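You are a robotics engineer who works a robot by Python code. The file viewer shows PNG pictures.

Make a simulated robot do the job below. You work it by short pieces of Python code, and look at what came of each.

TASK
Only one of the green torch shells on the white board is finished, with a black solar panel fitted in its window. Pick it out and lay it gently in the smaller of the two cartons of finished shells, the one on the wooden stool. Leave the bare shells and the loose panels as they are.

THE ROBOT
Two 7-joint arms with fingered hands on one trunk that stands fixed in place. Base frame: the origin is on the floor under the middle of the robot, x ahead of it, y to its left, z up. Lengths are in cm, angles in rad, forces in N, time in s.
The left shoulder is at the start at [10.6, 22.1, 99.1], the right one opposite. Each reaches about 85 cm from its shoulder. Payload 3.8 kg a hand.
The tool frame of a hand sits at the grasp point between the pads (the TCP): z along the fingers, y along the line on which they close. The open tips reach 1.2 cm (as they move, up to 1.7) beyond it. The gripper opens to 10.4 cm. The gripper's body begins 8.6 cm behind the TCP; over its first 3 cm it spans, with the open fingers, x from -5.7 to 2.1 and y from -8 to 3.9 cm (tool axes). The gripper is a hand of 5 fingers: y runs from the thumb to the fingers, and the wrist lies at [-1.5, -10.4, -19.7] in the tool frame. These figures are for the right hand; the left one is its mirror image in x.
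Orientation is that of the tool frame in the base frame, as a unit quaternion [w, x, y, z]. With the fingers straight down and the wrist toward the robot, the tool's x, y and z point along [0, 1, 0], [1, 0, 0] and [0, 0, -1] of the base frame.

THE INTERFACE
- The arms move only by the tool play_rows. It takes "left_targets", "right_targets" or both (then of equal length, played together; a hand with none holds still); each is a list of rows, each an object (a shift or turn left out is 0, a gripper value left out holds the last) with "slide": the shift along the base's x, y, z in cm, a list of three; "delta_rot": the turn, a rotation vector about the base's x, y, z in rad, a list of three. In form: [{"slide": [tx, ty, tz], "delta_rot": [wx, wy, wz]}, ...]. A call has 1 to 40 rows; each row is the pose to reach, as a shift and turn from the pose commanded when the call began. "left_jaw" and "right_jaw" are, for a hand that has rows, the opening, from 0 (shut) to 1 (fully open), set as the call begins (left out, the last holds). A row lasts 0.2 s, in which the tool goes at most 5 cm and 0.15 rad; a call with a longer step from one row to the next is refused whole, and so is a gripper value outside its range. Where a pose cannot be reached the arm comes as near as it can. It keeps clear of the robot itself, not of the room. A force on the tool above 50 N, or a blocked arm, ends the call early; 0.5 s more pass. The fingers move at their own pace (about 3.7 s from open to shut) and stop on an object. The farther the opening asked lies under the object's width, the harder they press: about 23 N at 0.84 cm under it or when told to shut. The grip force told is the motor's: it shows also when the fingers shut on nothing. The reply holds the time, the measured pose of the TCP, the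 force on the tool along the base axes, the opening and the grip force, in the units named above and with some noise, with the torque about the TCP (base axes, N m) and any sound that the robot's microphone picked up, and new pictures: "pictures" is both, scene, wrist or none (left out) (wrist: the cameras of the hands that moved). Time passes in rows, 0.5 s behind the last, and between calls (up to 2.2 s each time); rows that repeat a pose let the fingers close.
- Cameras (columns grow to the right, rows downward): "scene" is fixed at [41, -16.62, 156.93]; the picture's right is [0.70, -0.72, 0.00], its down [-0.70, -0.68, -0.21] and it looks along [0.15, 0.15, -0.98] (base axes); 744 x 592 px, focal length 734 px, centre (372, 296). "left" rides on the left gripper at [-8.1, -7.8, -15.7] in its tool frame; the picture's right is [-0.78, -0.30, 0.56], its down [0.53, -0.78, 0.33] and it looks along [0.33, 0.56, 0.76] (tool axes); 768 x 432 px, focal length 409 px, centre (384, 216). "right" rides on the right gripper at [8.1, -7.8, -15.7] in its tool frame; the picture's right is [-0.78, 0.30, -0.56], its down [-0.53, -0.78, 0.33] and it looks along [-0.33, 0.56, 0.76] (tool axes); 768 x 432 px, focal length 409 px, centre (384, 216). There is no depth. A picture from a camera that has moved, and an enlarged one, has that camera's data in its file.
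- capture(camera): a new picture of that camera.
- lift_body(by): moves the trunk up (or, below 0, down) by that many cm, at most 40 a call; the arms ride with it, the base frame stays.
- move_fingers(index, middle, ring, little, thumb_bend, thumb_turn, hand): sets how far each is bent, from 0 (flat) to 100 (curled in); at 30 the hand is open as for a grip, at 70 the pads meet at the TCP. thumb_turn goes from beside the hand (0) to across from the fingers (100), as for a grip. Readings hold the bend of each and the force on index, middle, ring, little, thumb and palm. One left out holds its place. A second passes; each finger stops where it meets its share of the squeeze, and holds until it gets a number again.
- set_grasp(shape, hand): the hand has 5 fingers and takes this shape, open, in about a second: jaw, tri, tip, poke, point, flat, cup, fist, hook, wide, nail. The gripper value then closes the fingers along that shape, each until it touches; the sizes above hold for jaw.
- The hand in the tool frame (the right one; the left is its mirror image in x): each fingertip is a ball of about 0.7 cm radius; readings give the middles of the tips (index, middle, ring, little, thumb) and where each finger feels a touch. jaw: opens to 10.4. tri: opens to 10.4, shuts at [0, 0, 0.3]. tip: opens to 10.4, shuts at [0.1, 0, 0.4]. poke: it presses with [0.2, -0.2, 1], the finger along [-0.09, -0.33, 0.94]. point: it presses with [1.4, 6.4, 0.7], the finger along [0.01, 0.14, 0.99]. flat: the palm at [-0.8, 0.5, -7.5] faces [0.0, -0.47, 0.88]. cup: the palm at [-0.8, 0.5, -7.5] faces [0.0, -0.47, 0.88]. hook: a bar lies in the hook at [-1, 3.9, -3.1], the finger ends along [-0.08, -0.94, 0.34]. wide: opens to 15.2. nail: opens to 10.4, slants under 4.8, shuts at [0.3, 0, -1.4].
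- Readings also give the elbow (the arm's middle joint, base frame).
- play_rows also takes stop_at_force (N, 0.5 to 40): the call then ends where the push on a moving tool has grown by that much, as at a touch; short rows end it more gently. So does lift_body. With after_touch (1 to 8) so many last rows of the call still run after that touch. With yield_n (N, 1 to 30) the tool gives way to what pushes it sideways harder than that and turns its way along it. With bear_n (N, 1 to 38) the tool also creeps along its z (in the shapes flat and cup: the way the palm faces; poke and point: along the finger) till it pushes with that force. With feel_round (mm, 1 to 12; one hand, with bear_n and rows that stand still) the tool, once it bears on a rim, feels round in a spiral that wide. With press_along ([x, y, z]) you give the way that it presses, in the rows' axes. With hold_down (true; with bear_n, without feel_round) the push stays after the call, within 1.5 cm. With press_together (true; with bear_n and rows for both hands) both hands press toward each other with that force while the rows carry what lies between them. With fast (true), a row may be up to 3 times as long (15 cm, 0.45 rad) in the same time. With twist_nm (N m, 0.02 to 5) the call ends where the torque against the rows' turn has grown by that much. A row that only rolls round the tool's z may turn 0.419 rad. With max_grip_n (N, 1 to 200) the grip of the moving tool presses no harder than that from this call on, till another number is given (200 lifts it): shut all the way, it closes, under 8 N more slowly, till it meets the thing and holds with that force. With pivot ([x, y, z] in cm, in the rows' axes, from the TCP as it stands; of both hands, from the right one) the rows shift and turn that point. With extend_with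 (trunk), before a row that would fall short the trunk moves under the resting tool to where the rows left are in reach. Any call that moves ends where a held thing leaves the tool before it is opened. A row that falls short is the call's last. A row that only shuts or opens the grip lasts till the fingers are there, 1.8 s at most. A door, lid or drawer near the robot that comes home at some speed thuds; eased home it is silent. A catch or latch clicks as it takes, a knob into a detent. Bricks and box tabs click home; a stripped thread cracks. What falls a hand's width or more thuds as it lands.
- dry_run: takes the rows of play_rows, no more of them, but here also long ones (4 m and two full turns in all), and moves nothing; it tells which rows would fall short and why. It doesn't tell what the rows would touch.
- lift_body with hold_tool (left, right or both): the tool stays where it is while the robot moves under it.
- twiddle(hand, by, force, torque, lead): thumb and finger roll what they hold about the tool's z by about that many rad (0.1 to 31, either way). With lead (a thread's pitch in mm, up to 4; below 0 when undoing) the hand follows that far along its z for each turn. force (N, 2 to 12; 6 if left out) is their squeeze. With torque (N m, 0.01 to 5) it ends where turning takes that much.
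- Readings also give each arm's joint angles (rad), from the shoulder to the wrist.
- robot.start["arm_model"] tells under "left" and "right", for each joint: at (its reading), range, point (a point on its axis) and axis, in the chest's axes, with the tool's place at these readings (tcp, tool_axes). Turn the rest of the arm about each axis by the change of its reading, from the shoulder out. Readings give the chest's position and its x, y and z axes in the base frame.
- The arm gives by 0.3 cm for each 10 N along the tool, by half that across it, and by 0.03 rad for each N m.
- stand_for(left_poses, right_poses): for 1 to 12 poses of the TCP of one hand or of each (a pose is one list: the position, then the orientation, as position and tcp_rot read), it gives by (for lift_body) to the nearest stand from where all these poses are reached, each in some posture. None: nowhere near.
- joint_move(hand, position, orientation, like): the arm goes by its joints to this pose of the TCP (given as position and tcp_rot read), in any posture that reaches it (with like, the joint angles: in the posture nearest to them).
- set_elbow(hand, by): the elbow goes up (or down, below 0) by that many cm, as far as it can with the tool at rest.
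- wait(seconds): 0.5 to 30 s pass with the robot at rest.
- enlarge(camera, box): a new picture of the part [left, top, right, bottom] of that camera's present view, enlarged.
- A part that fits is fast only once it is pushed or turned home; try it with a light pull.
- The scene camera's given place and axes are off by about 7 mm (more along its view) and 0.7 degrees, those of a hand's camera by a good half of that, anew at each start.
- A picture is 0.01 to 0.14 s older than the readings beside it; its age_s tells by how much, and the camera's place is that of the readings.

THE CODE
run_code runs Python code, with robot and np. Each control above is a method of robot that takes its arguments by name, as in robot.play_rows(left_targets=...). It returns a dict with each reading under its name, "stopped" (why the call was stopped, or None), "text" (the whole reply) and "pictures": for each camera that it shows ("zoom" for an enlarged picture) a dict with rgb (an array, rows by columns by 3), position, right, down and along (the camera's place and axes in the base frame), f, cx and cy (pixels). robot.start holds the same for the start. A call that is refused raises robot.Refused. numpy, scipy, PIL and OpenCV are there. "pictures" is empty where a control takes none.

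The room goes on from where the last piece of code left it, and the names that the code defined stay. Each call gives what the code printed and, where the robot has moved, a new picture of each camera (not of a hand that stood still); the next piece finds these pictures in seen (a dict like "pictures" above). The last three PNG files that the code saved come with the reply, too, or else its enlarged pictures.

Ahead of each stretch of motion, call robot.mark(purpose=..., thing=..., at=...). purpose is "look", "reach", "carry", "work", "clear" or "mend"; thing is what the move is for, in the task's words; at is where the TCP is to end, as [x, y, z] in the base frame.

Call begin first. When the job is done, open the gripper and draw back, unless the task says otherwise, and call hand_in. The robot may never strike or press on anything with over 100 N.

Request:
begin()

```text
The code runs in /workdir/runs/start0.
time: 0.0
left_position: [51.89, 20.51, 97.14]
left_tcp_rot: [-0.001, 0.708, 0.707, 0.0]
left_wrist_force: [-0.3, 0.2, 0.0]
left_wrist_torque: [-0.02, 0.0, -0.01]
left_opening: 10.38
left_grasp_force: 0.0
left_shape: jaw
left_bend: [30.0, 30.0, 30.0, 30.0, 30.0, 97.0]
left_finger forces: [0.0, 0.1, 0.0, 0.1, 0.0, 0.0]
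left_fingertips: [[-0.54, 5.8, 0.36], [1.11, 5.87, 0.39], [2.77, 5.97, -0.01], [4.31, 5.73, -1.91], [0.03, -5.89, 0.18]]
left_joint angles: [1.511, 0.815, -0.501, 2.121, 1.066, -2.011, 0.819]
left_elbow: [31.34, 42.36, 93.2]
right_position: [48.7, -34.0, 92.81]
right_tcp_rot: [0.0, 0.707, 0.707, 0.0]
right_wrist_force: [-0.3, -0.3, 0.4]
right_wrist_torque: [0.02, 0.0, 0.0]
right_opening: 10.37
right_grasp_force: 0.0
right_shape: jaw
right_bend: [30.0, 30.0, 30.0, 30.0, 30.0, 97.0]
right_finger forces: [0.0, 0.0, 0.0, 0.0, 0.0, 0.1]
right_fingertips: [[0.6, 5.78, 0.3], [-1.15, 5.85, 0.45], [-2.82, 5.87, -0.01], [-4.35, 5.8, -1.88], [0.02, -5.87, 0.15]]
right_joint angles: [0.356, 1.492, 0.469, 2.199, 1.421, -1.473, 0.595]
right_elbow: [13.24, -51.33, 98.19]
trunk travel left (down, up): [-9.2, 36.4]
chest position: [6.89, 0.03, 100.46]
chest axes: [[0.941, -0.0002, -0.3383], [0.0002, 1.0, 0.0], [0.3383, -0.0001, 0.941]]
at 0 s; pictures: scene, right, left
```

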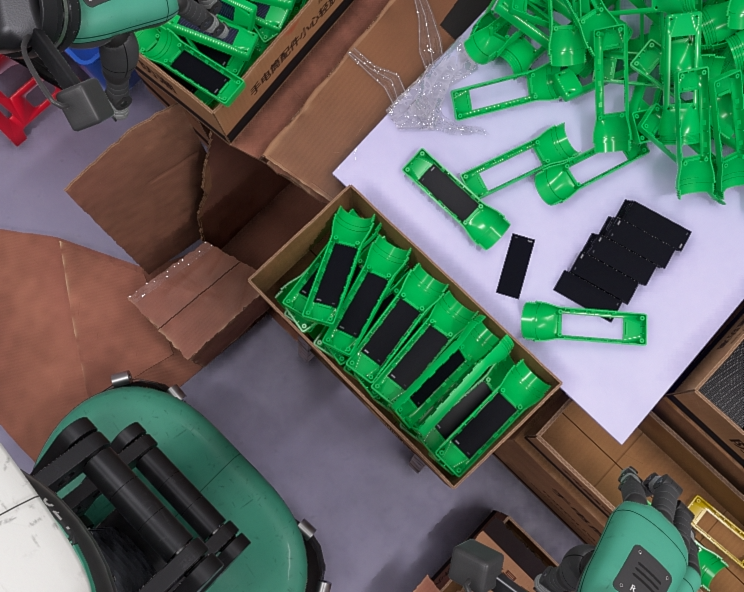

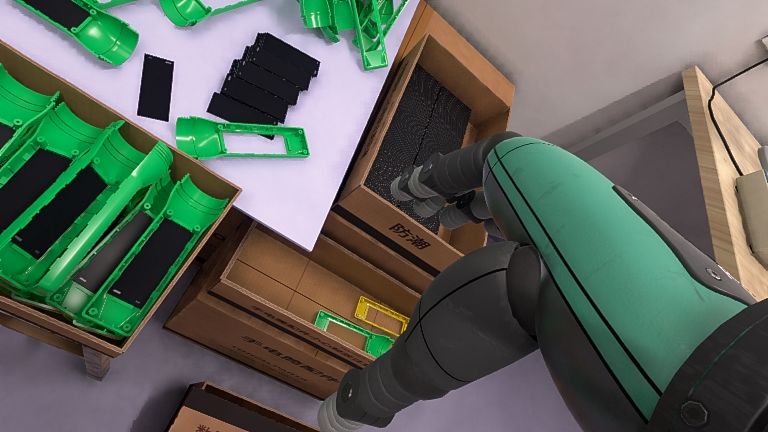

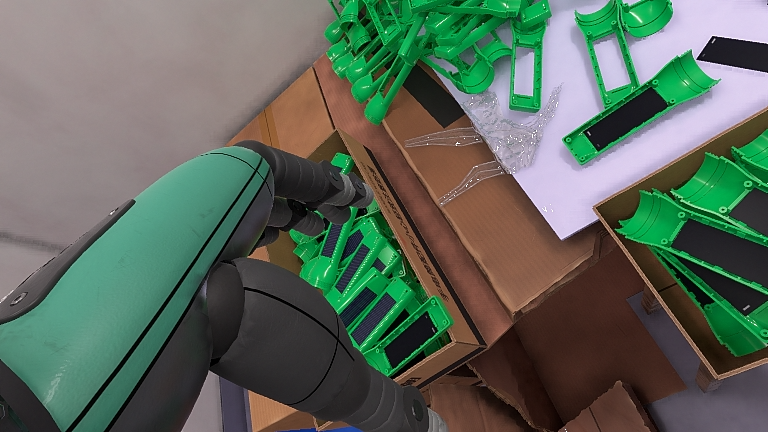

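```python
import numpy as np, cv2
from PIL import Image
S=robot.start
print(S.keys())
P0=S['pictures']
for k,v in P0.items():
    print(k,{a:(b if a!='rgb' else b.shape) for a,b in v.items()})
z1=robot.enlarge(camera='scene',box=[390,130,540,270])
z2=robot.enlarge(camera='left',box=[545,30,735,180])
z3=robot.enlarge(camera='scene',box=[240,170,580,500])
print(S['arm_model'])
```

```text
dict_keys(['stopped', 'text', 'time', 'left_position', 'left_tcp_rot', 'left_wrist_force', 'left_wrist_torque', 'left_opening', 'left_grasp_force', 'left_shape', 'left_bend', 'left_finger forces', 'left_fingertips', 'left_joint angles', 'left_elbow', 'right_position', 'right_tcp_rot', 'right_wrist_force', 'right_wrist_torque', 'right_opening', 'right_grasp_force', 'right_shape', 'right_bend', 'right_finger forces', 'right_fingertips', 'right_joint angles', 'right_elbow', 'trunk travel left (down, up)', 'chest position', 'chest axes', 'pictures', 'arm_model'])
scene {'position': array([ 41.  , -16.62, 156.93]), 'right': array([ 0.6968, -0.7173,  0.    ]), 'down': array([-0.7013, -0.6813, -0.2097]), 'along': array([ 0.1504,  0.1461, -0.9778]), 'f': 734.0, 'cx': 372.0, 'cy': 296.0, 'age_s': 0.024, 'rgb': (592, 744, 3)}
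right {'position': array([ 41.02, -25.96, 108.65]), 'right': array([ 0.2949, -0.7777,  0.5553]), 'down': array([-0.7776, -0.533 , -0.3334]), 'along': array([ 0.5553, -0.3335, -0.7619]), 'f': 409.2, 'cx': 384.0, 'cy': 216.0, 'age_s': 0.04, 'rgb': (432, 768, 3)}
left {'position': array([ 44.05,  12.21, 112.97]), 'right': array([-0.2962, -0.7767, -0.5558]), 'down': array([-0.7775,  0.534 , -0.332 ]), 'along': array([ 0.5548,  0.3339, -0.7621]), 'f': 409.2, 'cx': 384.0, 'cy': 216.0, 'age_s': 0.022, 'rgb': (432, 768, 3)}
{'left': {'at': [1.51076, 0.81455, -0.50004, 2.12075, 1.06605, -2.0101, 0.81838], 'range': [[-1.15192, 2.96706], [-0.40143, 2.56563], [-2.56563, 2.56563], [0.03491, 2.51327], [-2.86234, 2.86234], [-2.00713, 2.00713], [-3.00197, 3.00197]], 'point': [[3.96, 15.21, 0.02], [3.96, 22.11, 0.02], [9.96, 28.49, -0.34], [25.15, 42.38, 1.35], [27.32, 36.77, 10.45], [26.95, 22.04, 27.18], [31.55, 22.04, 24.17]], 'axis': [[0.0, -1.0, 0.0], [0.0596, 0.0, 0.9982], [-0.685, -0.7274, 0.041], [0.6086, -0.6022, -0.5167], [0.0166, 0.6607, -0.7505], [-0.4001, -0.6835, -0.6105], [-0.8364, 0.0, 0.5481]], 'slides': [False, False, False, False, False, False, False], 'tcp': [43.45, 20.54, 12.15], 'tool_axes': [[-0.0001, 1.0, -0.0001], [0.9411, 0.0002, 0.3381], [0.3381, -0.0001, -0.9411]]}, 'right': {'at': [0.35517, 1.49226, 0.46932, 2.19999, 1.42035, -1.47323, 0.59568], 'range': [[-1.15192, 2.96706], [-0.40143, 2.56563], [-2.56563, 2.56563], [0.03491, 2.51327], [-2.86234, 2.86234], [-2.00713, 2.00713], [-3.00197, 3.00197]], 'point': [[3.96, -15.2, 0.02], [3.96, -22.11, 0.02], [4.2, -30.84, -0.63], [6.77, -51.32, 0.04], [13.61, -47.91, 7.82], [25.5, -35.47, 22.0], [30.1, -35.47, 18.99]], 'axis': [[0.0, -1.0, 0.0], [-0.9375, 0.0, -0.3481], [0.0273, -0.9969, -0.0735], [-0.7335, -0.0699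, 0.6761], [0.533, 0.558, 0.636], [0.307, -0.828, 0.4692], [0.8366, -0.0003, -0.5478]], 'slides': [False, False, False, False, False, False, False], 'tcp': [42.0, -33.97, 6.98], 'tool_axes': [[0.0005, 1.0, 0.0003], [0.941, -0.0006, 0.3384], [0.3384, 0.0001, -0.941]]}}
at 0 s; pictures: 002_zoom.png, 003_zoom.png, 004_zoom.png
```

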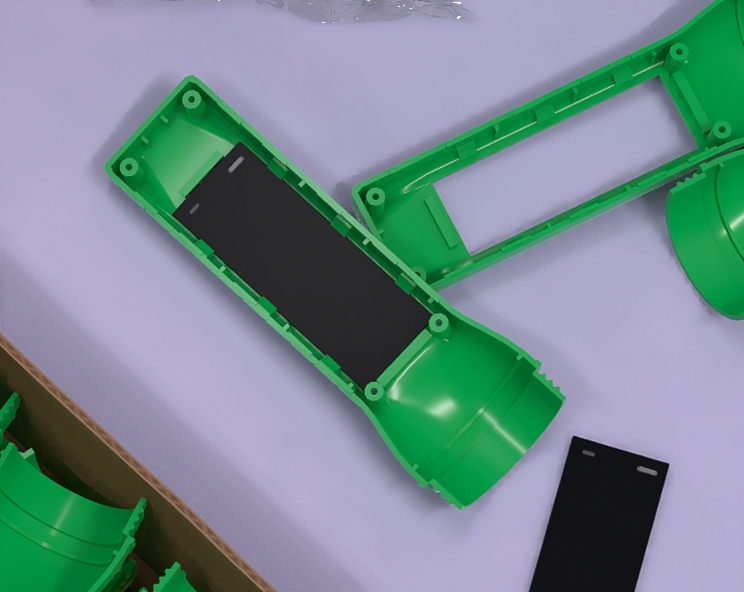

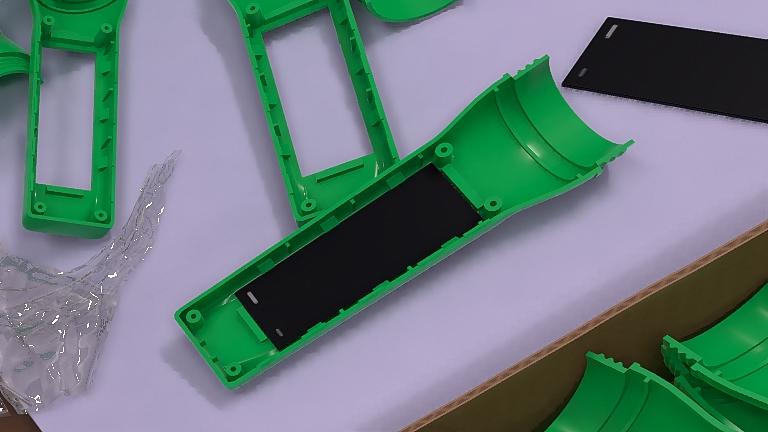

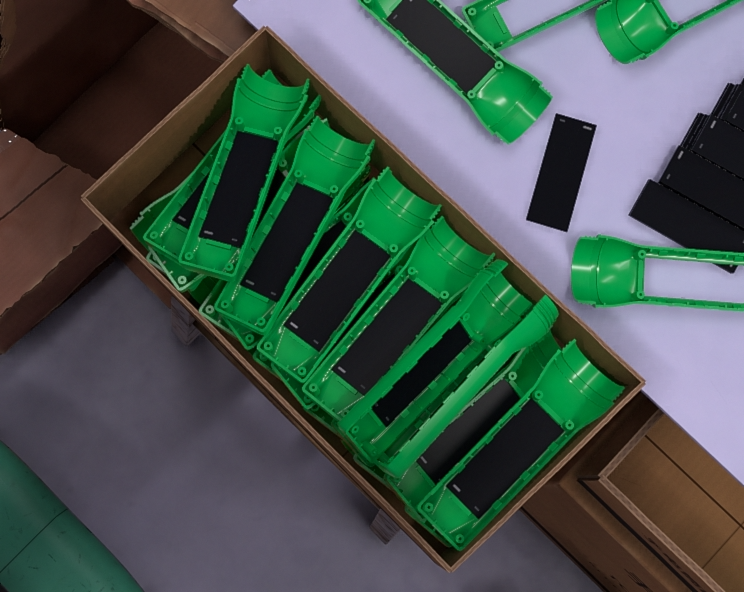

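```python
def cam(z): 
    return z['pictures']['zoom'] if 'pictures' in z else z
def ray(c,p):
    d=np.array(c['along'])+(p[0]-c['cx'])/c['f']*np.array(c['right'])+(p[1]-c['cy'])/c['f']*np.array(c['down'])
    return np.array(c['position'],float),d/np.linalg.norm(d)
def tri(*obs):
    A=np.zeros((3,3));b=np.zeros(3);rs=[]
    for c,p in obs:
        o,d=ray(c,p);M=np.eye(3)-np.outer(d,d);A+=M;b+=M@o;rs.append((o,M))
    X=np.linalg.solve(A,b)
    return X.round(2),[round(float(np.linalg.norm(M@(X-o))),2) for o,M in rs]
def onz(c,p,z):
    o,d=ray(c,p);return (o+d*(z-o[2])/d[2]).round(2)
def proj(c,X):
    v=np.array(X)-c['position'];w=v@c['along']
    return np.array([c['cx']+c['f']*(v@c['right'])/w,c['cy']+c['f']*(v@c['down'])/w])
c1,c2,c3=cam(z1),cam(z2),cam(z3)
print({k:v for k,v in c1.items() if k!='rgb'})
for n,a,b in [('A',(191,99),(194,317)),('B',(128,167),(234,371)),('C',(438,323),(444,150)),('D',(374,392),(492,205)),
              ('cornerA',(190,75),(175,315)),('cornerB',(105,167),(229,388)),('headfar',(565,399),(548,56)),('headnear',(462,507),(634,142)),
              ('panel c1',(573,436),(607,17)),('panelc2',(669,464),(607,17)),('panel c1b',(573,436),(562,86)),('bare boss',(375,196),(309,206)),('bare boss2',(679,51),(254,9)),
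              ('pan A',(240,142),(235,293)),('pan B',(173,214),(279,350))]:
    print(n,tri((c1,a),(c2,b)))
sc,rc,lc=P0['scene'],P0['right'],P0['left']
print('board corner L',tri((sc,(333,173)),(lc,(561,239))))
print('board corner R',tri((sc,(622,443)),(rc,(311,250))))
print('carton far L',tri((sc,(351,186)),(lc,(594,207))))
print('carton near L',tri((sc,(249,279)),(lc,(719,378))))
print('carton far R',tri((sc,(562,383)),(rc,(241,189))))
print('carton near R',tri((sc,(454,488)),(rc,(120,352))))
z4=robot.enlarge(camera='right',box=[0,40,260,370])
z5=robot.enlarge(camera='left',box=[580,90,768,400])
z6=robot.enlarge(camera='right',box=[0,0,200,112])
```

```text
{'position': array([ 41.  , -16.62, 156.93]), 'right': array([ 0.6968, -0.7173,  0.    ]), 'down': array([-0.7013, -0.6813, -0.2097]), 'along': array([ 0.1504,  0.1461, -0.9778]), 'f': 3103.9, 'cx': -21.3, 'cy': 701.9, 'age_s': 0.024}
A (array([74.31,  6.25, 62.65]), [0.35, 0.35])
B (array([71.39,  6.28, 61.89]), [0.4, 0.4])
C (array([73.78, -4.76, 63.97]), [0.34, 0.34])
D (array([70.95, -4.74, 63.15]), [0.36, 0.36])
cornerA (array([74.87,  6.82, 62.75]), [0.34, 0.34])
cornerB (array([70.91,  6.85, 61.72]), [0.41, 0.41])
headfar (array([74.46, -9.34, 64.59]), [0.35, 0.35])
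headnear (array([69.9 , -9.31, 63.54]), [0.43, 0.43])
panel c1 (array([ 72.97, -10.45,  66.92]), [0.29, 0.29])
panelc2 (array([ 76.16, -12.93,  61.87]), [0.34, 0.34])
panel c1b (array([ 74.76, -10.12,  61.63]), [0.4, 0.4])
bare boss (array([76.11, -0.22, 62.34]), [0.36, 0.36])
bare boss2 (array([86.3 , -4.06, 63.31]), [0.31, 0.31])
pan A (array([74.55,  4.24, 62.06]), [0.34, 0.34])
pan B (array([71.43,  4.26, 61.28]), [0.4, 0.4])
board corner L (array([64.32, 13.83, 60.06]), [0.43, 0.43])
board corner R (array([ 64.01, -38.48,  62.01]), [0.02, 0.02])
carton far L (array([63.19,  8.91, 66.43]), [0.35, 0.35])
carton near L (array([44.87,  9.13, 68.42]), [0.68, 0.68])
carton far R (array([ 62.91, -27.19,  68.12]), [0.09, 0.09])
carton near R (array([ 44.76, -26.32,  67.14]), [0.15, 0.15])
at 0 s; pictures: 005_zoom.png, 006_zoom.png, 007_zoom.png
```

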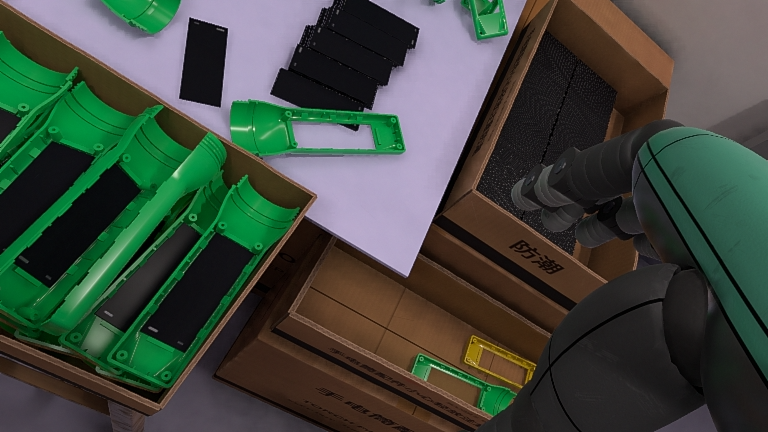

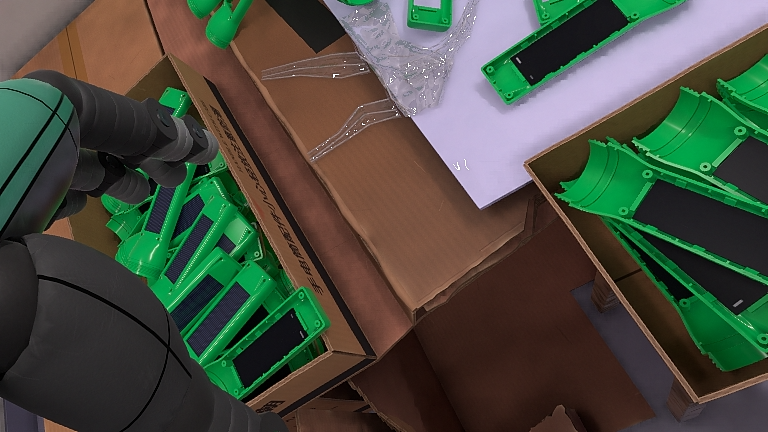

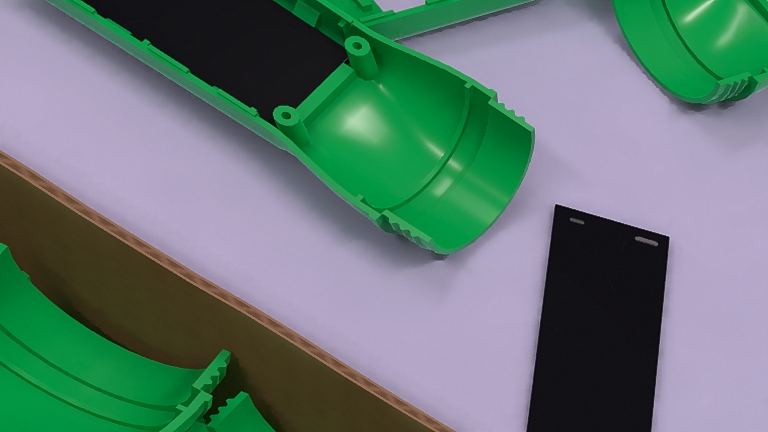

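```python
za=robot.enlarge(camera='scene',box=[440,0,744,240])
zb=robot.enlarge(camera='scene',box=[260,190,460,400])
zc=robot.enlarge(camera='scene',box=[360,290,570,495])
```

```text
at 0 s; pictures: 008_zoom.png, 009_zoom.png, 010_zoom.png
```

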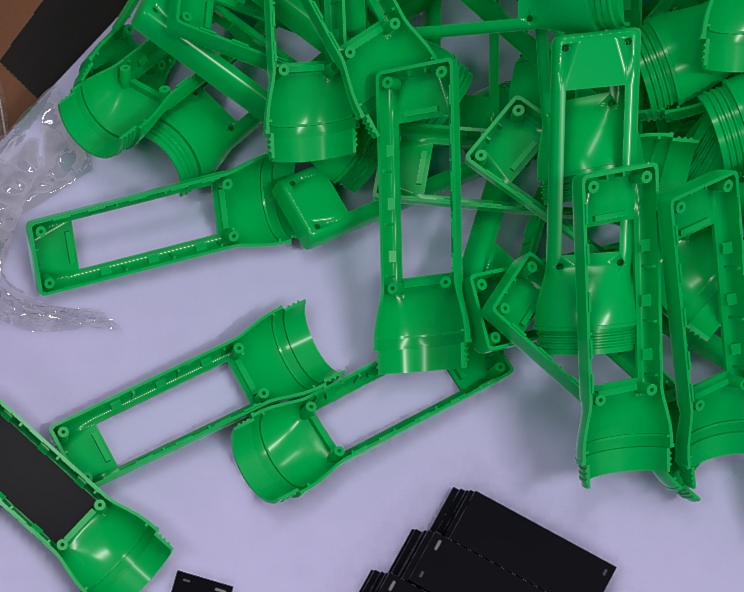

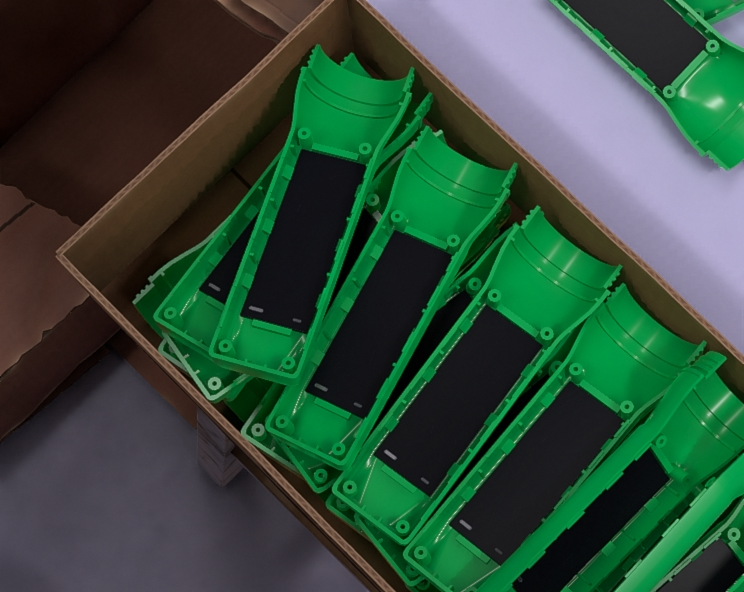

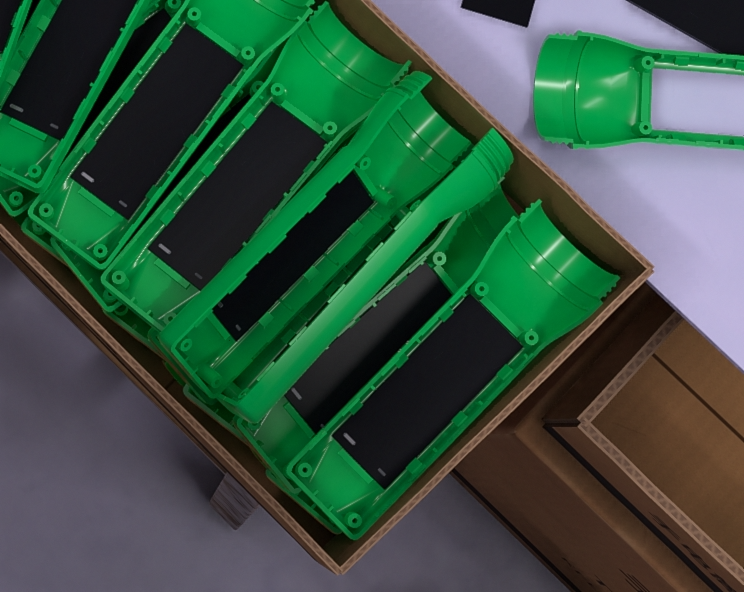

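```python
zd=robot.enlarge(camera='right',box=[0,50,260,196])
ze=robot.enlarge(camera='right',box=[0,170,330,356])
zf=robot.enlarge(camera='left',box=[530,120,768,254])
```

```text
at 0 s; pictures: 011_zoom.png, 012_zoom.png, 013_zoom.png
```

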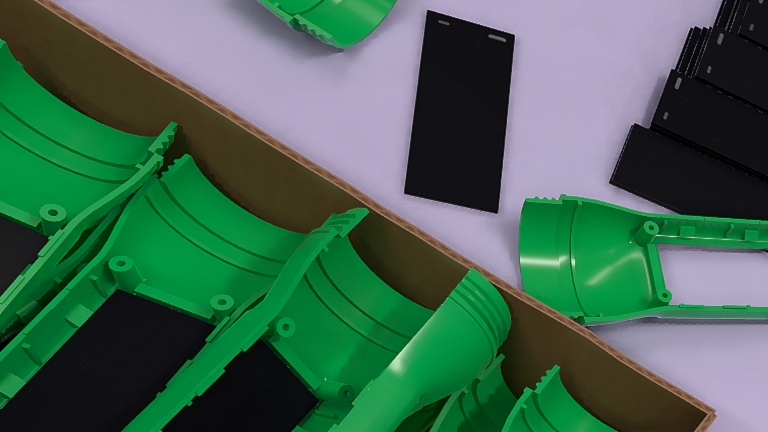

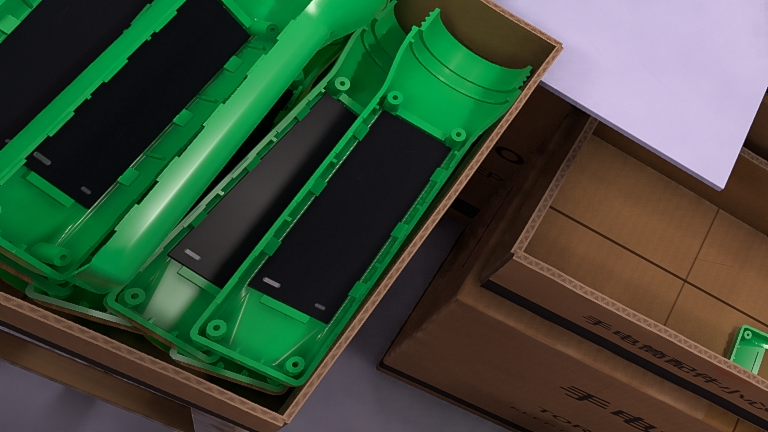

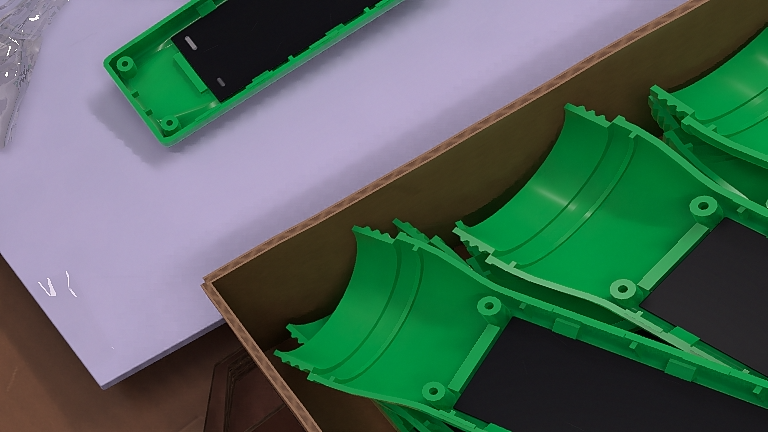

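```python
from scipy.optimize import least_squares
from scipy.spatial.transform import Rotation as R
c4,c5,c6=cam(z4),cam(z5),cam(z6)
ca,cb,cc,cd,ce,cf=[cam(z) for z in (za,zb,zc,zd,ze,zf)]
for c in (sc,c1,c3,ca,cb,cc): c['id']='scene'
for c in (lc,c2,c5,cf): c['id']='left'
for c in (rc,c4,c6,cd,ce): c['id']='right'
OBS={
'A':[(c1,(191,99)),(c2,(194,317)),(cf,(125,64))],
'B':[(c1,(128,167)),(c2,(234,371)),(cf,(169,123))],
'C':[(c1,(438,323)),(c2,(444,150)),(c6,(357,46))],
'D':[(c1,(374,392)),(c2,(492,205)),(c6,(285,116))],
'cornA':[(c1,(190,75)),(c2,(175,315))],
'cornB':[(c1,(105,167)),(c2,(229,388))],
'headfar':[(c1,(565,399)),(c2,(548,56)),(c6,(534,129))],
'headnear':[(c1,(462,507)),(c2,(634,142)),(c6,(441,254))],
'pan1':[(c1,(573,436)),(c2,(562,86)),(c6,(555,205)),(cd,(428,10))],
'pan2':[(c1,(669,464)),(c2,(607,17)),(c6,(669,237)),(cd,(515,35))],
'pan3':[(c3,(527,219)),(cd,(404,193))],
'pan4':[(c3,(568,231)),(cd,(497,213))],
'bare1':[(c1,(375,196)),(c2,(309,206))],
'bare2':[(c1,(679,51)),(c2,(254,9))],
'boardL':[(sc,(333,173)),(cf,(103,386))],
'boardR':[(sc,(622,443)),(ce,(723,186))],
'cFL':[(c3,(265,27)),(cf,(204,281))],
'cFR':[(cc,(653,270)),(ce,(563,46))],
'cNR':[(cc,(340,574)),(ce,(284,425))],
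'cNL':[(cb,(57,255)),(c5,(696,403))],
's1_hl':[(cb,(304,134)),(cf,(434,391))],
's1_hr':[(cb,(365,149)),(cf,(489,306))],
's1_tipl':[(cb,(318,44)),(cf,(275,353))],
's1_tipr':[(cb,(413,68)),(cf,(354,227))],
's2_hl':[(cb,(396,217)),(cf,(622,289))],
's2_hr':[(cb,(453,241)),(cf,(703,205))],
's2_tipl':[(cb,(427,126)),(cf,(455,226))],
's2_tipr':[(cb,(517,164)),(cf,(567,104))],
's3_tipl':[(cb,(538,206)),(cf,(652,88))],
's3_hr':[(cb,(547,334)),(cd,(52,213))],
's3_tipr':[(cb,(621,266)),(cd,(176,123))],
's4_hl':[(cb,(576,369)),(cd,(121,264))],
's4_hr':[(cb,(627,407)),(cd,(222,302))],
's4_tipl':[(cb,(624,284)),(cd,(189,155))],
's5_hl':[(cc,(364,163)),(cd,(285,327))],
's5_tipl':[(cc,(431,77)),(cd,(368,210))],
's6_tip':[(cc,(493,128)),(cd,(473,268))],
's7_hl':[(cc,(439,259)),(ce,(341,84))],
's8_hl':[(cc,(482,289)),(ce,(395,97))],
's8_hr':[(cc,(531,338)),(ce,(458,134))],
's8_tl':[(cc,(305,470)),(ce,(216,328))],
's8_tr':[(cc,(354,520)),(ce,(294,365))],
's8_tipl':[(cc,(540,200)),(ce,(438,9))],
's8_tipr':[(cc,(619,277)),(ce,(531,67))],
}
def adj(c,x):
    # x: 6 params in the camera's own frame (shift cm, rot rad)
    M=np.array([c['right'],c['down'],c['along']]).T
    M2=M@R.from_rotvec(x[3:]).as_matrix()
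    d=dict(c);d['position']=np.array(c['position'])+M@x[:3];d['right'],d['down'],d['along']=M2.T
    return d
ids=['scene','left','right']
def BA(OBS,extra=None):
    names=list(OBS)
    X0=np.array([tri(*OBS[n])[0] for n in names])
    sig={'scene':[.4,.4,.7,.007,.007,.007],'left':[.25,.25,.35,.004,.004,.004],'right':[.25,.25,.35,.004,.004,.004]}
    def res(p):
        cp={k:p[6*i:6*i+6] for i,k in enumerate(ids)};X=dict(zip(names,p[18:].reshape(-1,3)))
        r=[cp[k]/np.array(sig[k]) for k in ids]
        ac={}
        for n in names:
            for c,px in OBS[n]:
                if id(c) not in ac: ac[id(c)]=adj(c,cp[c['id']])
                r.append((proj(ac[id(c)],X[n])-px)/1.5)
        zb_=[X[n][2] for n in('pan1','pan2','pan3','pan4')]
        r.append((np.array(zb_)-np.mean(zb_))/.08)
        r.append(np.array([X['boardL'][2]-np.mean(zb_)+.2,X['boardR'][2]-np.mean(zb_)+.2])/.2)
        zc_=[X[n][2] for n in('cFL','cFR','cNL','cNR')]
        r.append((np.array(zc_)-np.mean(zc_))/.2)
        if extra: r.append(extra(cp,X))
        return np.concatenate(r)
    s=least_squares(res,np.r_[np.zeros(18),X0.ravel()],loss='soft_l1')
    cp={k:s.x[6*i:6*i+6] for i,k in enumerate(ids)};X=dict(zip(names,s.x[18:].reshape(-1,3)))
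    return cp,X,s
cp,X,s=BA(OBS)
np.set_printoptions(precision=3,suppress=True,linewidth=150)
print(cp,s.cost)
for n in X: print(n,X[n].round(2),[round(float(np.linalg.norm(proj(adj(c,cp[c['id']]),X[n])-p)),1) for c,p in OBS[n]])
```

```text
{'scene': array([-0.057, -0.231, -0.433, -0.006, -0.006, -0.005]), 'left': array([ 0.066, -0.173,  0.131,  0.001, -0.004, -0.001]), 'right': array([-0.102,  0.122, -0.182, -0.001, -0.001,  0.001])} 15.54402034737803
A [73.32  6.34 64.31] [0.0, 0.4, 0.3]
B [70.49  6.36 63.58] [0.0, 1.2, 1.0]
C [73.12 -4.45 64.98] [0.4, 0.7, 0.2]
D [70.32 -4.42 64.22] [1.5, 0.7, 0.6]
cornA [73.85  6.9  64.42] [0.1, 0.1]
cornB [70.02  6.92 63.37] [0.8, 1.0]
headfar [73.89 -8.98 65.46] [0.4, 0.4, 0.4]
headnear [69.62 -9.17 63.82] [7.5, 1.1, 1.3]
pan1 [74.19 -9.75 62.55] [0.2, 1.0, 0.3, 1.0]
pan2 [ 75.65 -12.55  62.58] [0.6, 1.1, 0.3, 0.2]
pan3 [ 66.62 -13.69  62.54] [1.3, 0.6]
pan4 [ 68.06 -16.46  62.53] [1.3, 0.7]
bare1 [75.28  0.03 63.64] [0.3, 0.4]
bare2 [85.32 -3.71 64.53] [0.4, 0.6]
boardL [63.25 13.62 62.33] [1.0, 0.3]
boardR [ 63.53 -38.32  62.36] [0.4, 0.2]
cFL [62.49  9.03 68.13] [0.9, 0.3]
cFR [ 62.45 -27.18  68.26] [1.0, 1.3]
cNR [ 44.24 -26.31  68.14] [0.2, 0.1]
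cNL [44.58  9.33 67.98] [1.3, 1.9]
s1_hl [56.41  5.69 66.83] [0.0, 0.0]
s1_hr [57.78  3.13 67.2 ] [0.1, 0.0]
s1_tipl [60.03  8.48 65.98] [0.9, 0.5]
s1_tipr [62.17  4.39 66.65] [0.1, 0.1]
s2_hl [56.7   0.08 66.28] [0.7, 0.4]
s2_hr [57.57 -2.66 66.99] [0.3, 0.2]
s2_tipl [60.79  2.12 66.1 ] [0.6, 0.4]
s2_tipr [62.18 -2.2  66.85] [0.1, 0.1]
s3_tipl [61.51 -4.18 66.38] [0.5, 0.3]
s3_hr [57.5  -8.56 66.58] [0.3, 0.2]
s3_tipr [62.12 -8.8  66.55] [0.5, 0.3]
s4_hl [ 57.35 -10.55  66.12] [0.1, 0.1]
s4_hr [ 57.56 -13.39  66.92] [0.0, 0.0]
s4_tipl [61.78 -9.4  65.76] [0.4, 0.2]
s5_hl [ 57.2  -15.5   68.52] [0.4, 0.2]
s5_tipl [ 61.76 -15.01  69.01] [0.1, 0.1]
s6_tip [ 61.99 -18.34  68.98] [0.2, 0.2]
s7_hl [ 56.96 -20.62  65.39] [0.3, 0.3]
s8_hl [ 57.06 -22.72  66.85] [0.2, 0.2]
s8_hr [ 56.99 -25.59  66.85] [0.0, 0.0]
s8_tl [ 46.36 -22.56  66.49] [0.2, 0.1]
s8_tr [ 46.32 -25.44  66.3 ] [0.1, 0.1]
s8_tipl [ 61.63 -21.94  66.74] [0.1, 0.1]
s8_tipr [ 61.55 -26.54  66.73] [0.0, 0.0]
at 0 s; pictures: none, as the robot has not moved
```

```python
R0=R.from_matrix(np.array([[0,1,0],[1,0,0],[0,0,-1.]]).T)
def q(Rr): 
    x,y,z,w=Rr.as_quat();return [float(w),float(x),float(y),float(z)]
def Rq(qq): return R.from_quat([qq[1],qq[2],qq[3],qq[0]])
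Rg=R.from_rotvec([0,0,np.radians(-1)])*R.from_rotvec([0,-np.radians(15),0])*R0
print(Rg.as_matrix())
Rp=R.from_rotvec([0,0,np.radians(97)])*R0
pg=np.array([71.8,3.3,64.4]);pp=np.array([49.6,-8,68.3])
print(robot.stand_for(right_poses=[list(pg)+q(Rg),list(pp)+q(Rp),list(pp+[0,0,8])+q(Rp)]))
p0=np.array(S['right_position'])
def row(p,Rr,p0,Rs): return {'slide':[float(v) for v in (np.array(p)-p0)],'delta_rot':[float(v) for v in (Rr*Rs.inv()).as_rotvec()]}
d=robot.dry_run(right_targets=[row(pg+[-2,0,8],Rg,p0,R0),row(pg,Rg,p0,R0),row(pg+[-1,0,10],Rg,p0,R0),row(pp+[0,0,7],Rp,p0,R0),row(pp,Rp,p0,R0),row(pp+[0,-5,18],Rp,p0,R0)])
print(d)
zg=robot.enlarge(camera='left',box=[490,70,620,170])
zh=robot.enlarge(camera='left',box=[290,220,460,390])
zi=robot.enlarge(camera='left',box=[320,0,520,130])
```

```text
[[ 0.017  0.966  0.259]
 [ 1.    -0.017 -0.005]
 [ 0.     0.259 -0.966]]
{'stopped': None, 'text': 'by: 0.0', 'by': 0.0, 'pictures': {}}
{'stopped': None, 'text': 'every row is in reach\nright fingertips at the last pose, as now bent (base frame): [[48.3, -7.3, 86.0], [50.0, -7.0, 85.9], [51.7, -6.8, 86.3], [53.2, -6.8, 88.2], [50.3, -18.8, 86.1]]', 'every row is in reach': '', 'right fingertips at the last pose, as now bent (base frame)': [[48.3, -7.3, 86.0], [50.0, -7.0, 85.9], [51.7, -6.8, 86.3], [53.2, -6.8, 88.2], [50.3, -18.8, 86.1]], 'pictures': {}}
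at 0 s; pictures: scene, 016_zoom.png, 017_zoom.png, 018_zoom.png
```

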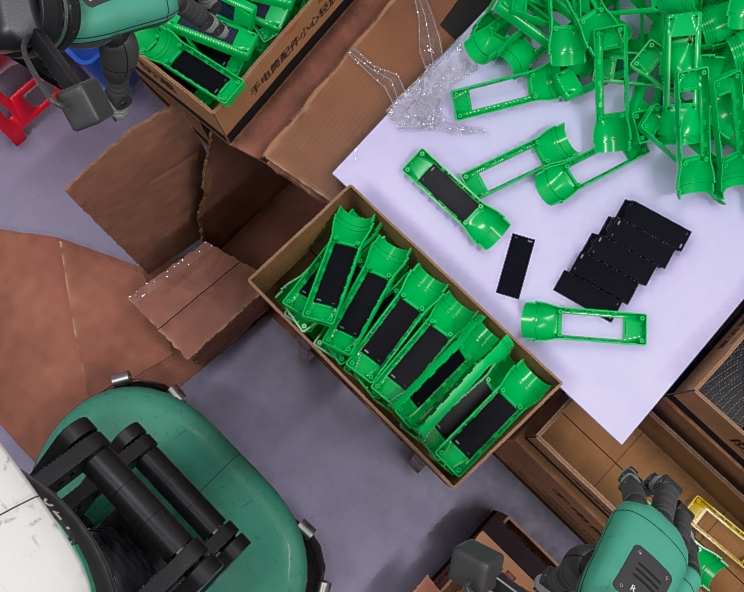

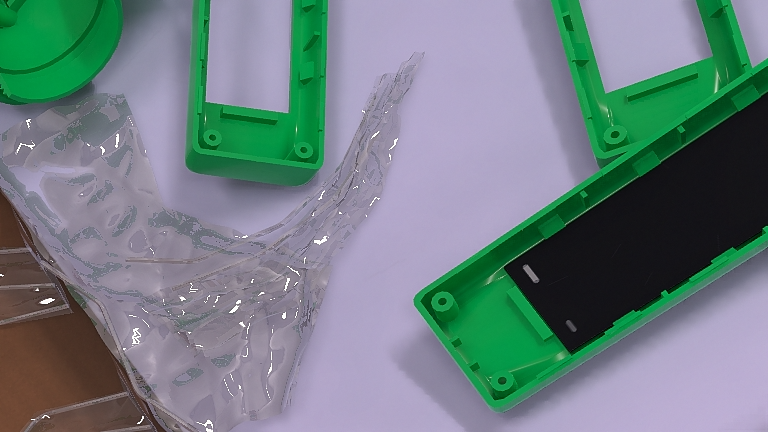

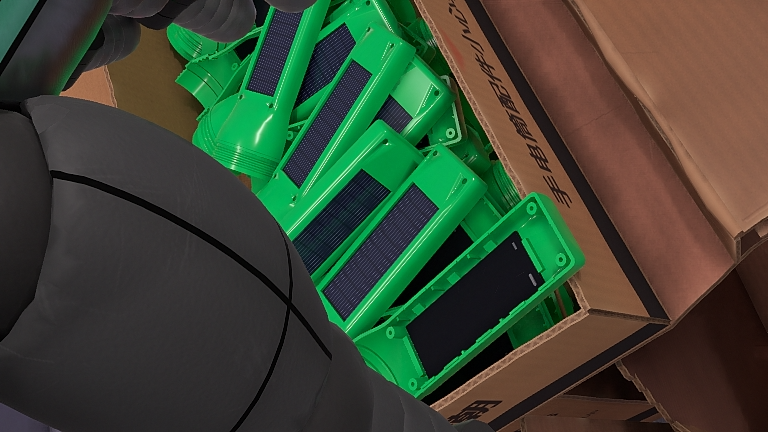

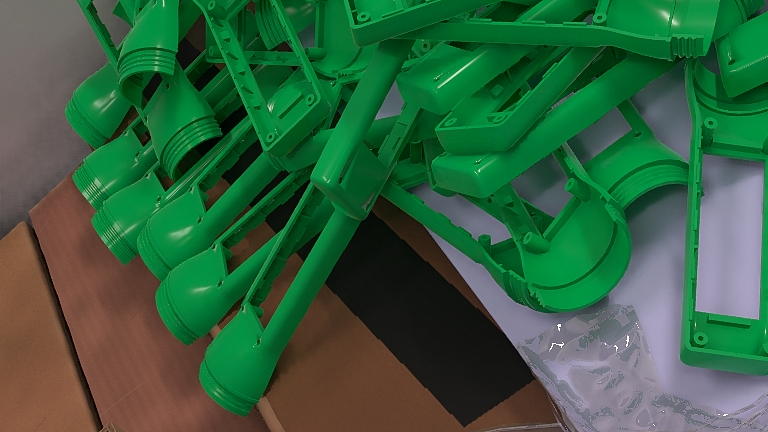

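```python
def ease(t): return t*t*(3-2*t)
def bez(P,t):
    P=[np.array(p,float) for p in P]
    while len(P)>1: P=[(1-t)*a+t*b for a,b in zip(P,P[1:])]
    return P[0]
def path(P,Ra,Rb,n,rot=(0,1)):
    ts=np.linspace(0,1,400);C=np.array([bez(P,t) for t in ts]);L=np.r_[0,np.cumsum(np.linalg.norm(np.diff(C,axis=0),axis=1))]
    rv=(Rb*Ra.inv()).as_rotvec();rows=[]
    for i in range(1,n+1):
        u=i/n;t=np.interp(ease(u)*L[-1],L,ts)
        a=ease(np.clip((u-rot[0])/(rot[1]-rot[0]),0,1))
        rows.append({'slide':[float(v) for v in bez(P,t)-np.array(P[0])],'delta_rot':[float(v) for v in rv*a]})
    return rows
zt=Rg.as_matrix()[:,2]
pre=pg-6*zt
robot.mark(purpose='reach',thing='finished green torch shell with the solar panel',at=[float(v) for v in pre])
r=robot.set_grasp(shape='tri',hand='right')
rows=path([p0,[56,-20,88],pre-9*zt,pre],R0,Rg,17,rot=(0,.85))
r=robot.play_rows(right_targets=rows,right_jaw=0.6,pictures='both')
print(r['text'])
r1=r
```

```text
time: 5.7
left_position: [51.93, 20.52, 97.09]
left_tcp_rot: [-0.001, 0.708, 0.707, 0.0]
left_wrist_force: [-0.2, -0.7, -0.2]
left_wrist_torque: [0.0, 0.02, 0.01]
left_opening: 10.38
left_grasp_force: 0.1
left_shape: jaw
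left_bend: [30.0, 30.0, 30.0, 30.0, 30.0, 97.0]
left_finger forces: [0.1, 0.0, 0.0, 0.1, 0.0, 0.0]
left_fingertips: [[-0.54, 5.8, 0.36], [1.11, 5.87, 0.39], [2.77, 5.97, -0.01], [4.31, 5.73, -1.91], [0.03, -5.89, 0.18]]
left_joint angles: [1.508, 0.815, -0.501, 2.121, 1.065, -2.009, 0.819]
left_elbow: [30.93, 42.16, 93.29]
right_position: [70.31, 3.38, 70.27]
right_tcp_rot: [0.091, 0.706, 0.696, 0.091]
right_wrist_force: [-0.2, -0.6, 0.3]
right_wrist_torque: [-0.01, 0.02, 0.02]
right_opening: 6.34
right_grasp_force: 0.2
right_shape: tri
right_bend: [46.0, 46.0, 95.0, 96.0, 45.0, 99.0]
right_finger forces: [0.1, 0.0, 0.0, 0.1, 0.0, 0.0]
right_fingertips: [[0.92, 3.76, 0.45], [-0.89, 3.77, 0.45], [-2.53, -0.71, -5.45], [-3.6, -0.83, -6.17], [0.0, -3.87, 0.31]]
right_joint angles: [1.318, 0.161, -1.127, 1.344, 0.136, -1.241, 1.094]
right_elbow: [35.53, -24.25, 83.81]
right joints allow a turn about the tool's z of: [1.222, -1.92]
trunk travel left (down, up): [-9.2, 36.4]
chest position: [6.88, 0.04, 100.49]
chest axes: [[0.9412, 0.0, -0.3379], [0.0, 1.0, -0.0001], [0.3379, 0.0001, 0.9412]]
at 6 s; pictures: scene, right
```

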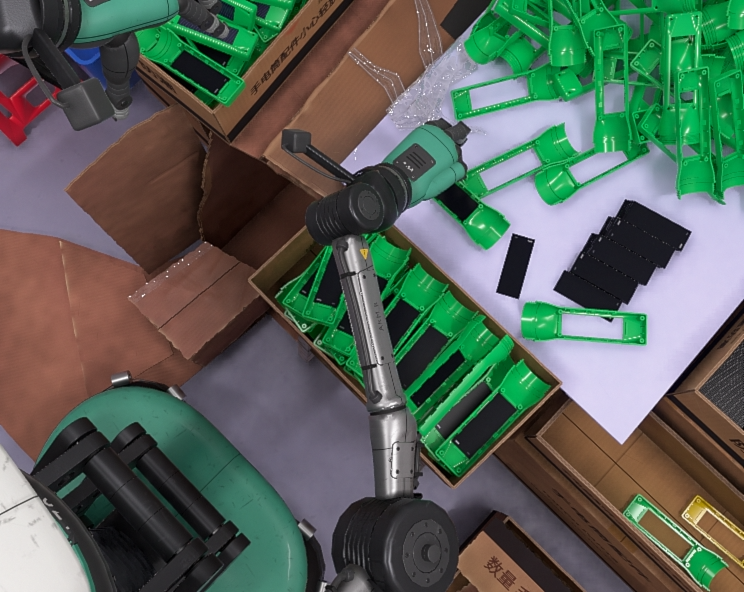

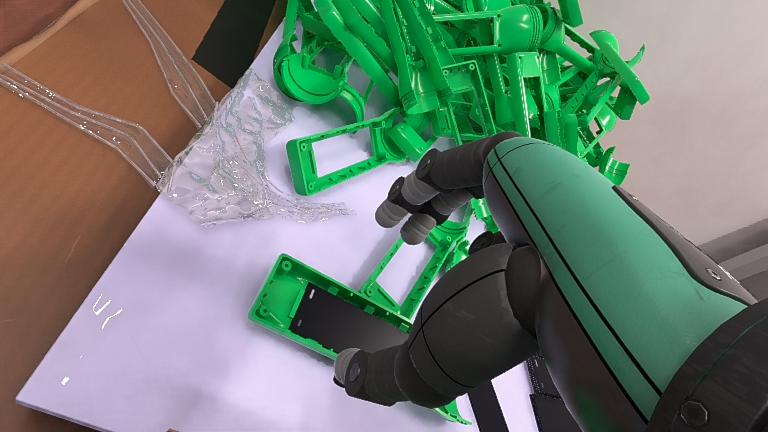

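```python
zj=robot.enlarge(camera='right',box=[220,230,460,365])
zk=robot.enlarge(camera='right',box=[240,180,690,432])
zl=robot.capture(camera='left')
cj,ck=cam(zj),cam(zk)
cr1=seen['right']
for c in (cj,ck,cr1): c['id']='right'
zm=robot.enlarge(camera='left',box=[520,60,768,260])
```

```text
at 6 s; pictures: 023_zoom.png, 024_zoom.png, 026_zoom.png
```

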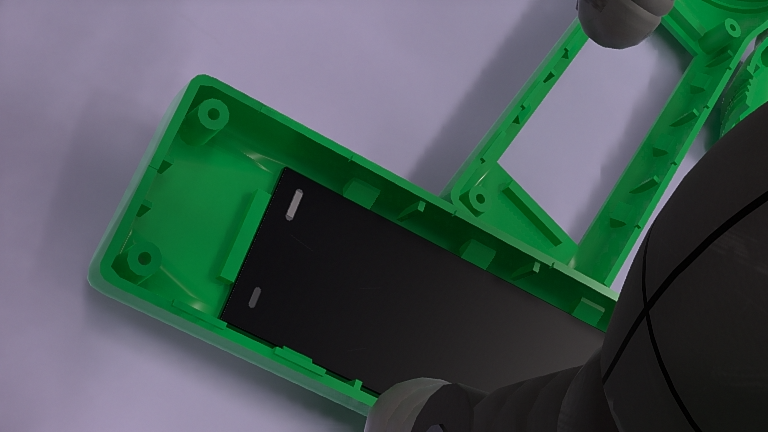

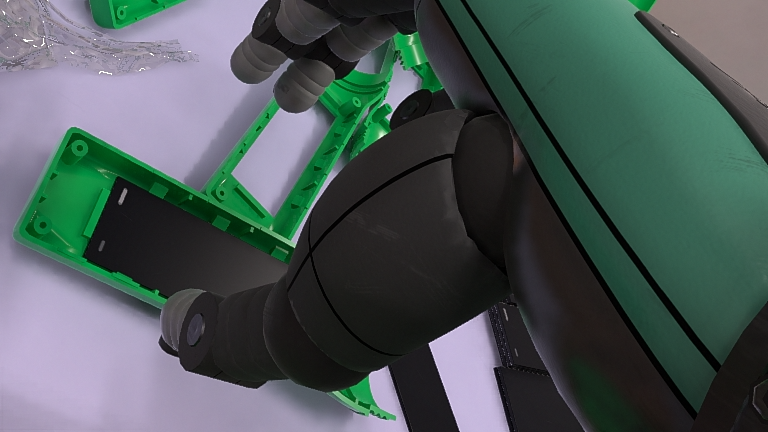

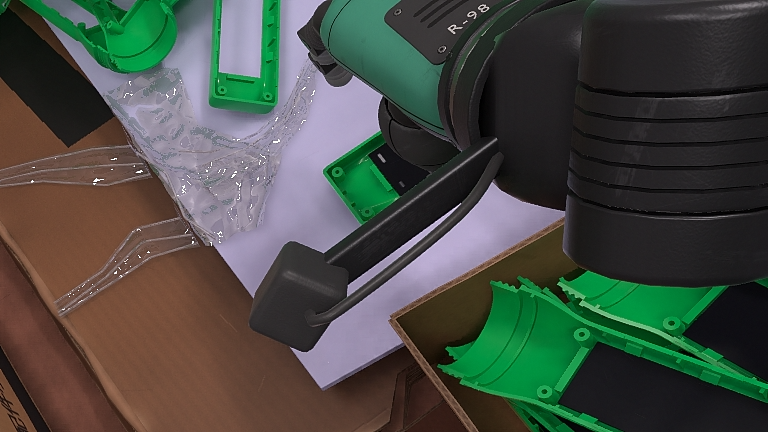

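```python
OBS['A'].append((cj,(213,114)));OBS['B'].append((cj,(144,259)));OBS['bare1'].append((cj,(480,199)))
OBS['headnear']=[(c2,(634,142)),(c6,(441,254)),(ck,(396,419))]
OBS['boardL'].append((cr1,(16,398)))
OBS['bare3']=[(c1,(721,130)),(cj,(732,28))]
OBS['pad1']=[(c1,(236,164)),(c2,(252,297)),(cj,(294,205))]
OBS['pad2']=[(c1,(194,209)),(c2,(279,333)),(cj,(254,297))]
cg=cam(zg);cg['id']='left'
OBS['o1']=[(ca,(41,231)),(cg,(212,139)),(cr1,(302,145))]
cp,X,s=BA(OBS)
print(cp,s.cost)
for n in ['A','B','C','D','cornA','cornB','headfar','headnear','bare1','bare2','bare3','pad1','pad2','o1','pan1','boardL','cFL','s3_hr','s3_tipl','s3_tipr']: print(n,X[n].round(2),[round(float(np.linalg.norm(proj(adj(c,cp[c['id']]),X[n])-p)),1) for c,p in OBS[n]])
Rn=Rq(r1['right_tcp_rot']);pn=np.array(r1['right_position'])
cka=adj(ck,cp['right'])
im=np.ascontiguousarray(ck['rgb']).copy()
tips=np.array(r1['right_fingertips'])[[0,1,4]]
for t in tips:
    for P,col in((pn+Rn.apply(t),(255,0,0)),(pg+Rg.apply(t),(255,255,0))):
        u=proj(cka,P);rad=0.7*cka['f']/((P-cka['position'])@cka['along'])
        cv2.circle(im,tuple(int(v) for v in u),int(rad),col,1)
    print(pg+Rg.apply(t))
Image.fromarray(im).save('ov.png')
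```

```text
{'scene': array([-0.173, -0.202, -0.329, -0.006, -0.004, -0.006]), 'left': array([ 0.059, -0.227,  0.174, -0.001, -0.002, -0.002]), 'right': array([-0.082,  0.118, -0.112, -0.003, -0.001,  0.002])} 13.794295710716957
A [73.36  6.27 64.15] [0.5, 0.2, 0.7, 0.4]
B [70.49  6.27 63.51] [0.5, 1.3, 1.1, 0.4]
C [73.15 -4.53 64.9 ] [0.6, 0.6, 0.2]
D [70.34 -4.51 64.16] [1.3, 0.6, 0.4]
cornA [73.88  6.83 64.31] [0.2, 0.2]
cornB [70.04  6.85 63.26] [0.9, 1.1]
headfar [73.92 -9.06 65.39] [0.4, 0.3, 0.6]
headnear [69.63 -9.28 63.81] [0.8, 1.4, 1.9]
bare1 [75.33 -0.04 63.47] [0.5, 0.9, 0.3]
bare2 [85.35 -3.78 64.43] [0.4, 0.7]
bare3 [84.42 -6.47 64.23] [0.8, 0.7]
pad1 [73.05  3.91 63.32] [0.6, 1.5, 0.8]
pad2 [71.17  3.93 62.87] [0.2, 0.3, 0.0]
o1 [82.54  8.64 65.06] [0.4, 0.4, 1.8]
pan1 [74.22 -9.84 62.47] [0.2, 1.0, 0.3, 1.0]
boardL [63.34 13.53 62.17] [0.6, 1.8, 1.1]
cFL [62.5   8.96 68.06] [0.9, 0.3]
s3_hr [57.52 -8.64 66.56] [0.2, 0.1]
s3_tipl [61.52 -4.26 66.35] [0.5, 0.3]
s3_tipr [62.14 -8.88 66.51] [0.7, 0.4]
[75.564  4.154 64.938]
[75.542  2.345 64.941]
[68.143  3.364 63.099]
at 6 s; pictures: ov.png
```

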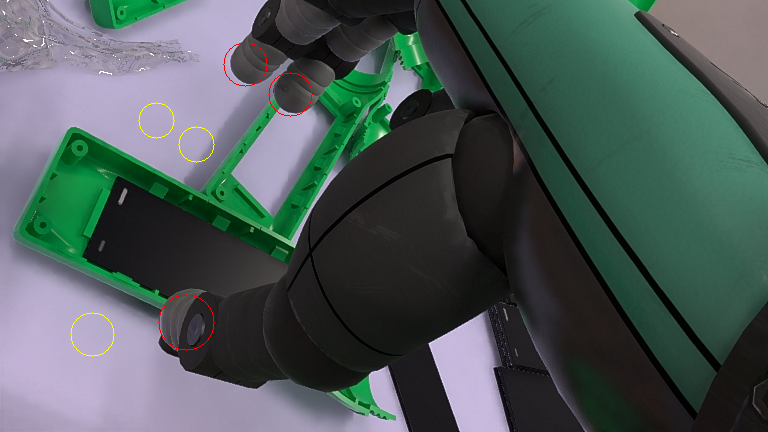

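```python
Rg2=R.from_rotvec([0,0,np.radians(-1)])*R.from_rotvec([0,-np.radians(13),0])*R0
pg2=np.array([71.83,2.8,64.0])
robot.mark(purpose='reach',thing='finished green torch shell with the solar panel',at=[float(v) for v in pg2])
rows=path([pre,pg2-2.5*zt,pg2],Rg,Rg2,14,rot=(0,.6))
r=robot.play_rows(right_targets=rows,right_jaw=0.51,stop_at_force=2.5,pictures='wrist')
def show(r): print('\n'.join(l for l in r['text'].split('\n') if not l.startswith(('left','chest','trunk'))))
show(r);r2=r
zn=robot.enlarge(camera='right',box=[250,170,530,400])
```

```text
time: 9.5
right_position: [71.86, 2.82, 63.97]
right_tcp_rot: [0.081, 0.709, 0.697, 0.078]
right_wrist_force: [0.2, 0.1, 0.6]
right_wrist_torque: [0.03, -0.02, 0.01]
right_opening: 5.24
right_grasp_force: 0.1
right_shape: tri
right_bend: [49.0, 50.0, 95.0, 96.0, 50.0, 100.0]
right_finger forces: [0.0, 0.0, 0.0, 0.0, 0.0, 0.0]
right_fingertips: [[0.9, 3.27, 0.34], [-0.85, 3.42, 0.38], [-2.53, -0.71, -5.45], [-3.66, -0.79, -6.15], [-0.07, -3.47, 0.29]]
right_joint angles: [1.278, 0.103, -1.138, 1.14, 0.105, -1.087, 1.096]
right_elbow: [34.68, -22.59, 82.88]
right joints allow a turn about the tool's z of: [0.873, -1.571]
stopped in row 14 (right hand): the force on the tool changed by as much as was asked; the commanded pose now lies on the row's line, as far along as the tool got
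at 10 s; pictures: scene, right, 028_zoom.png
```

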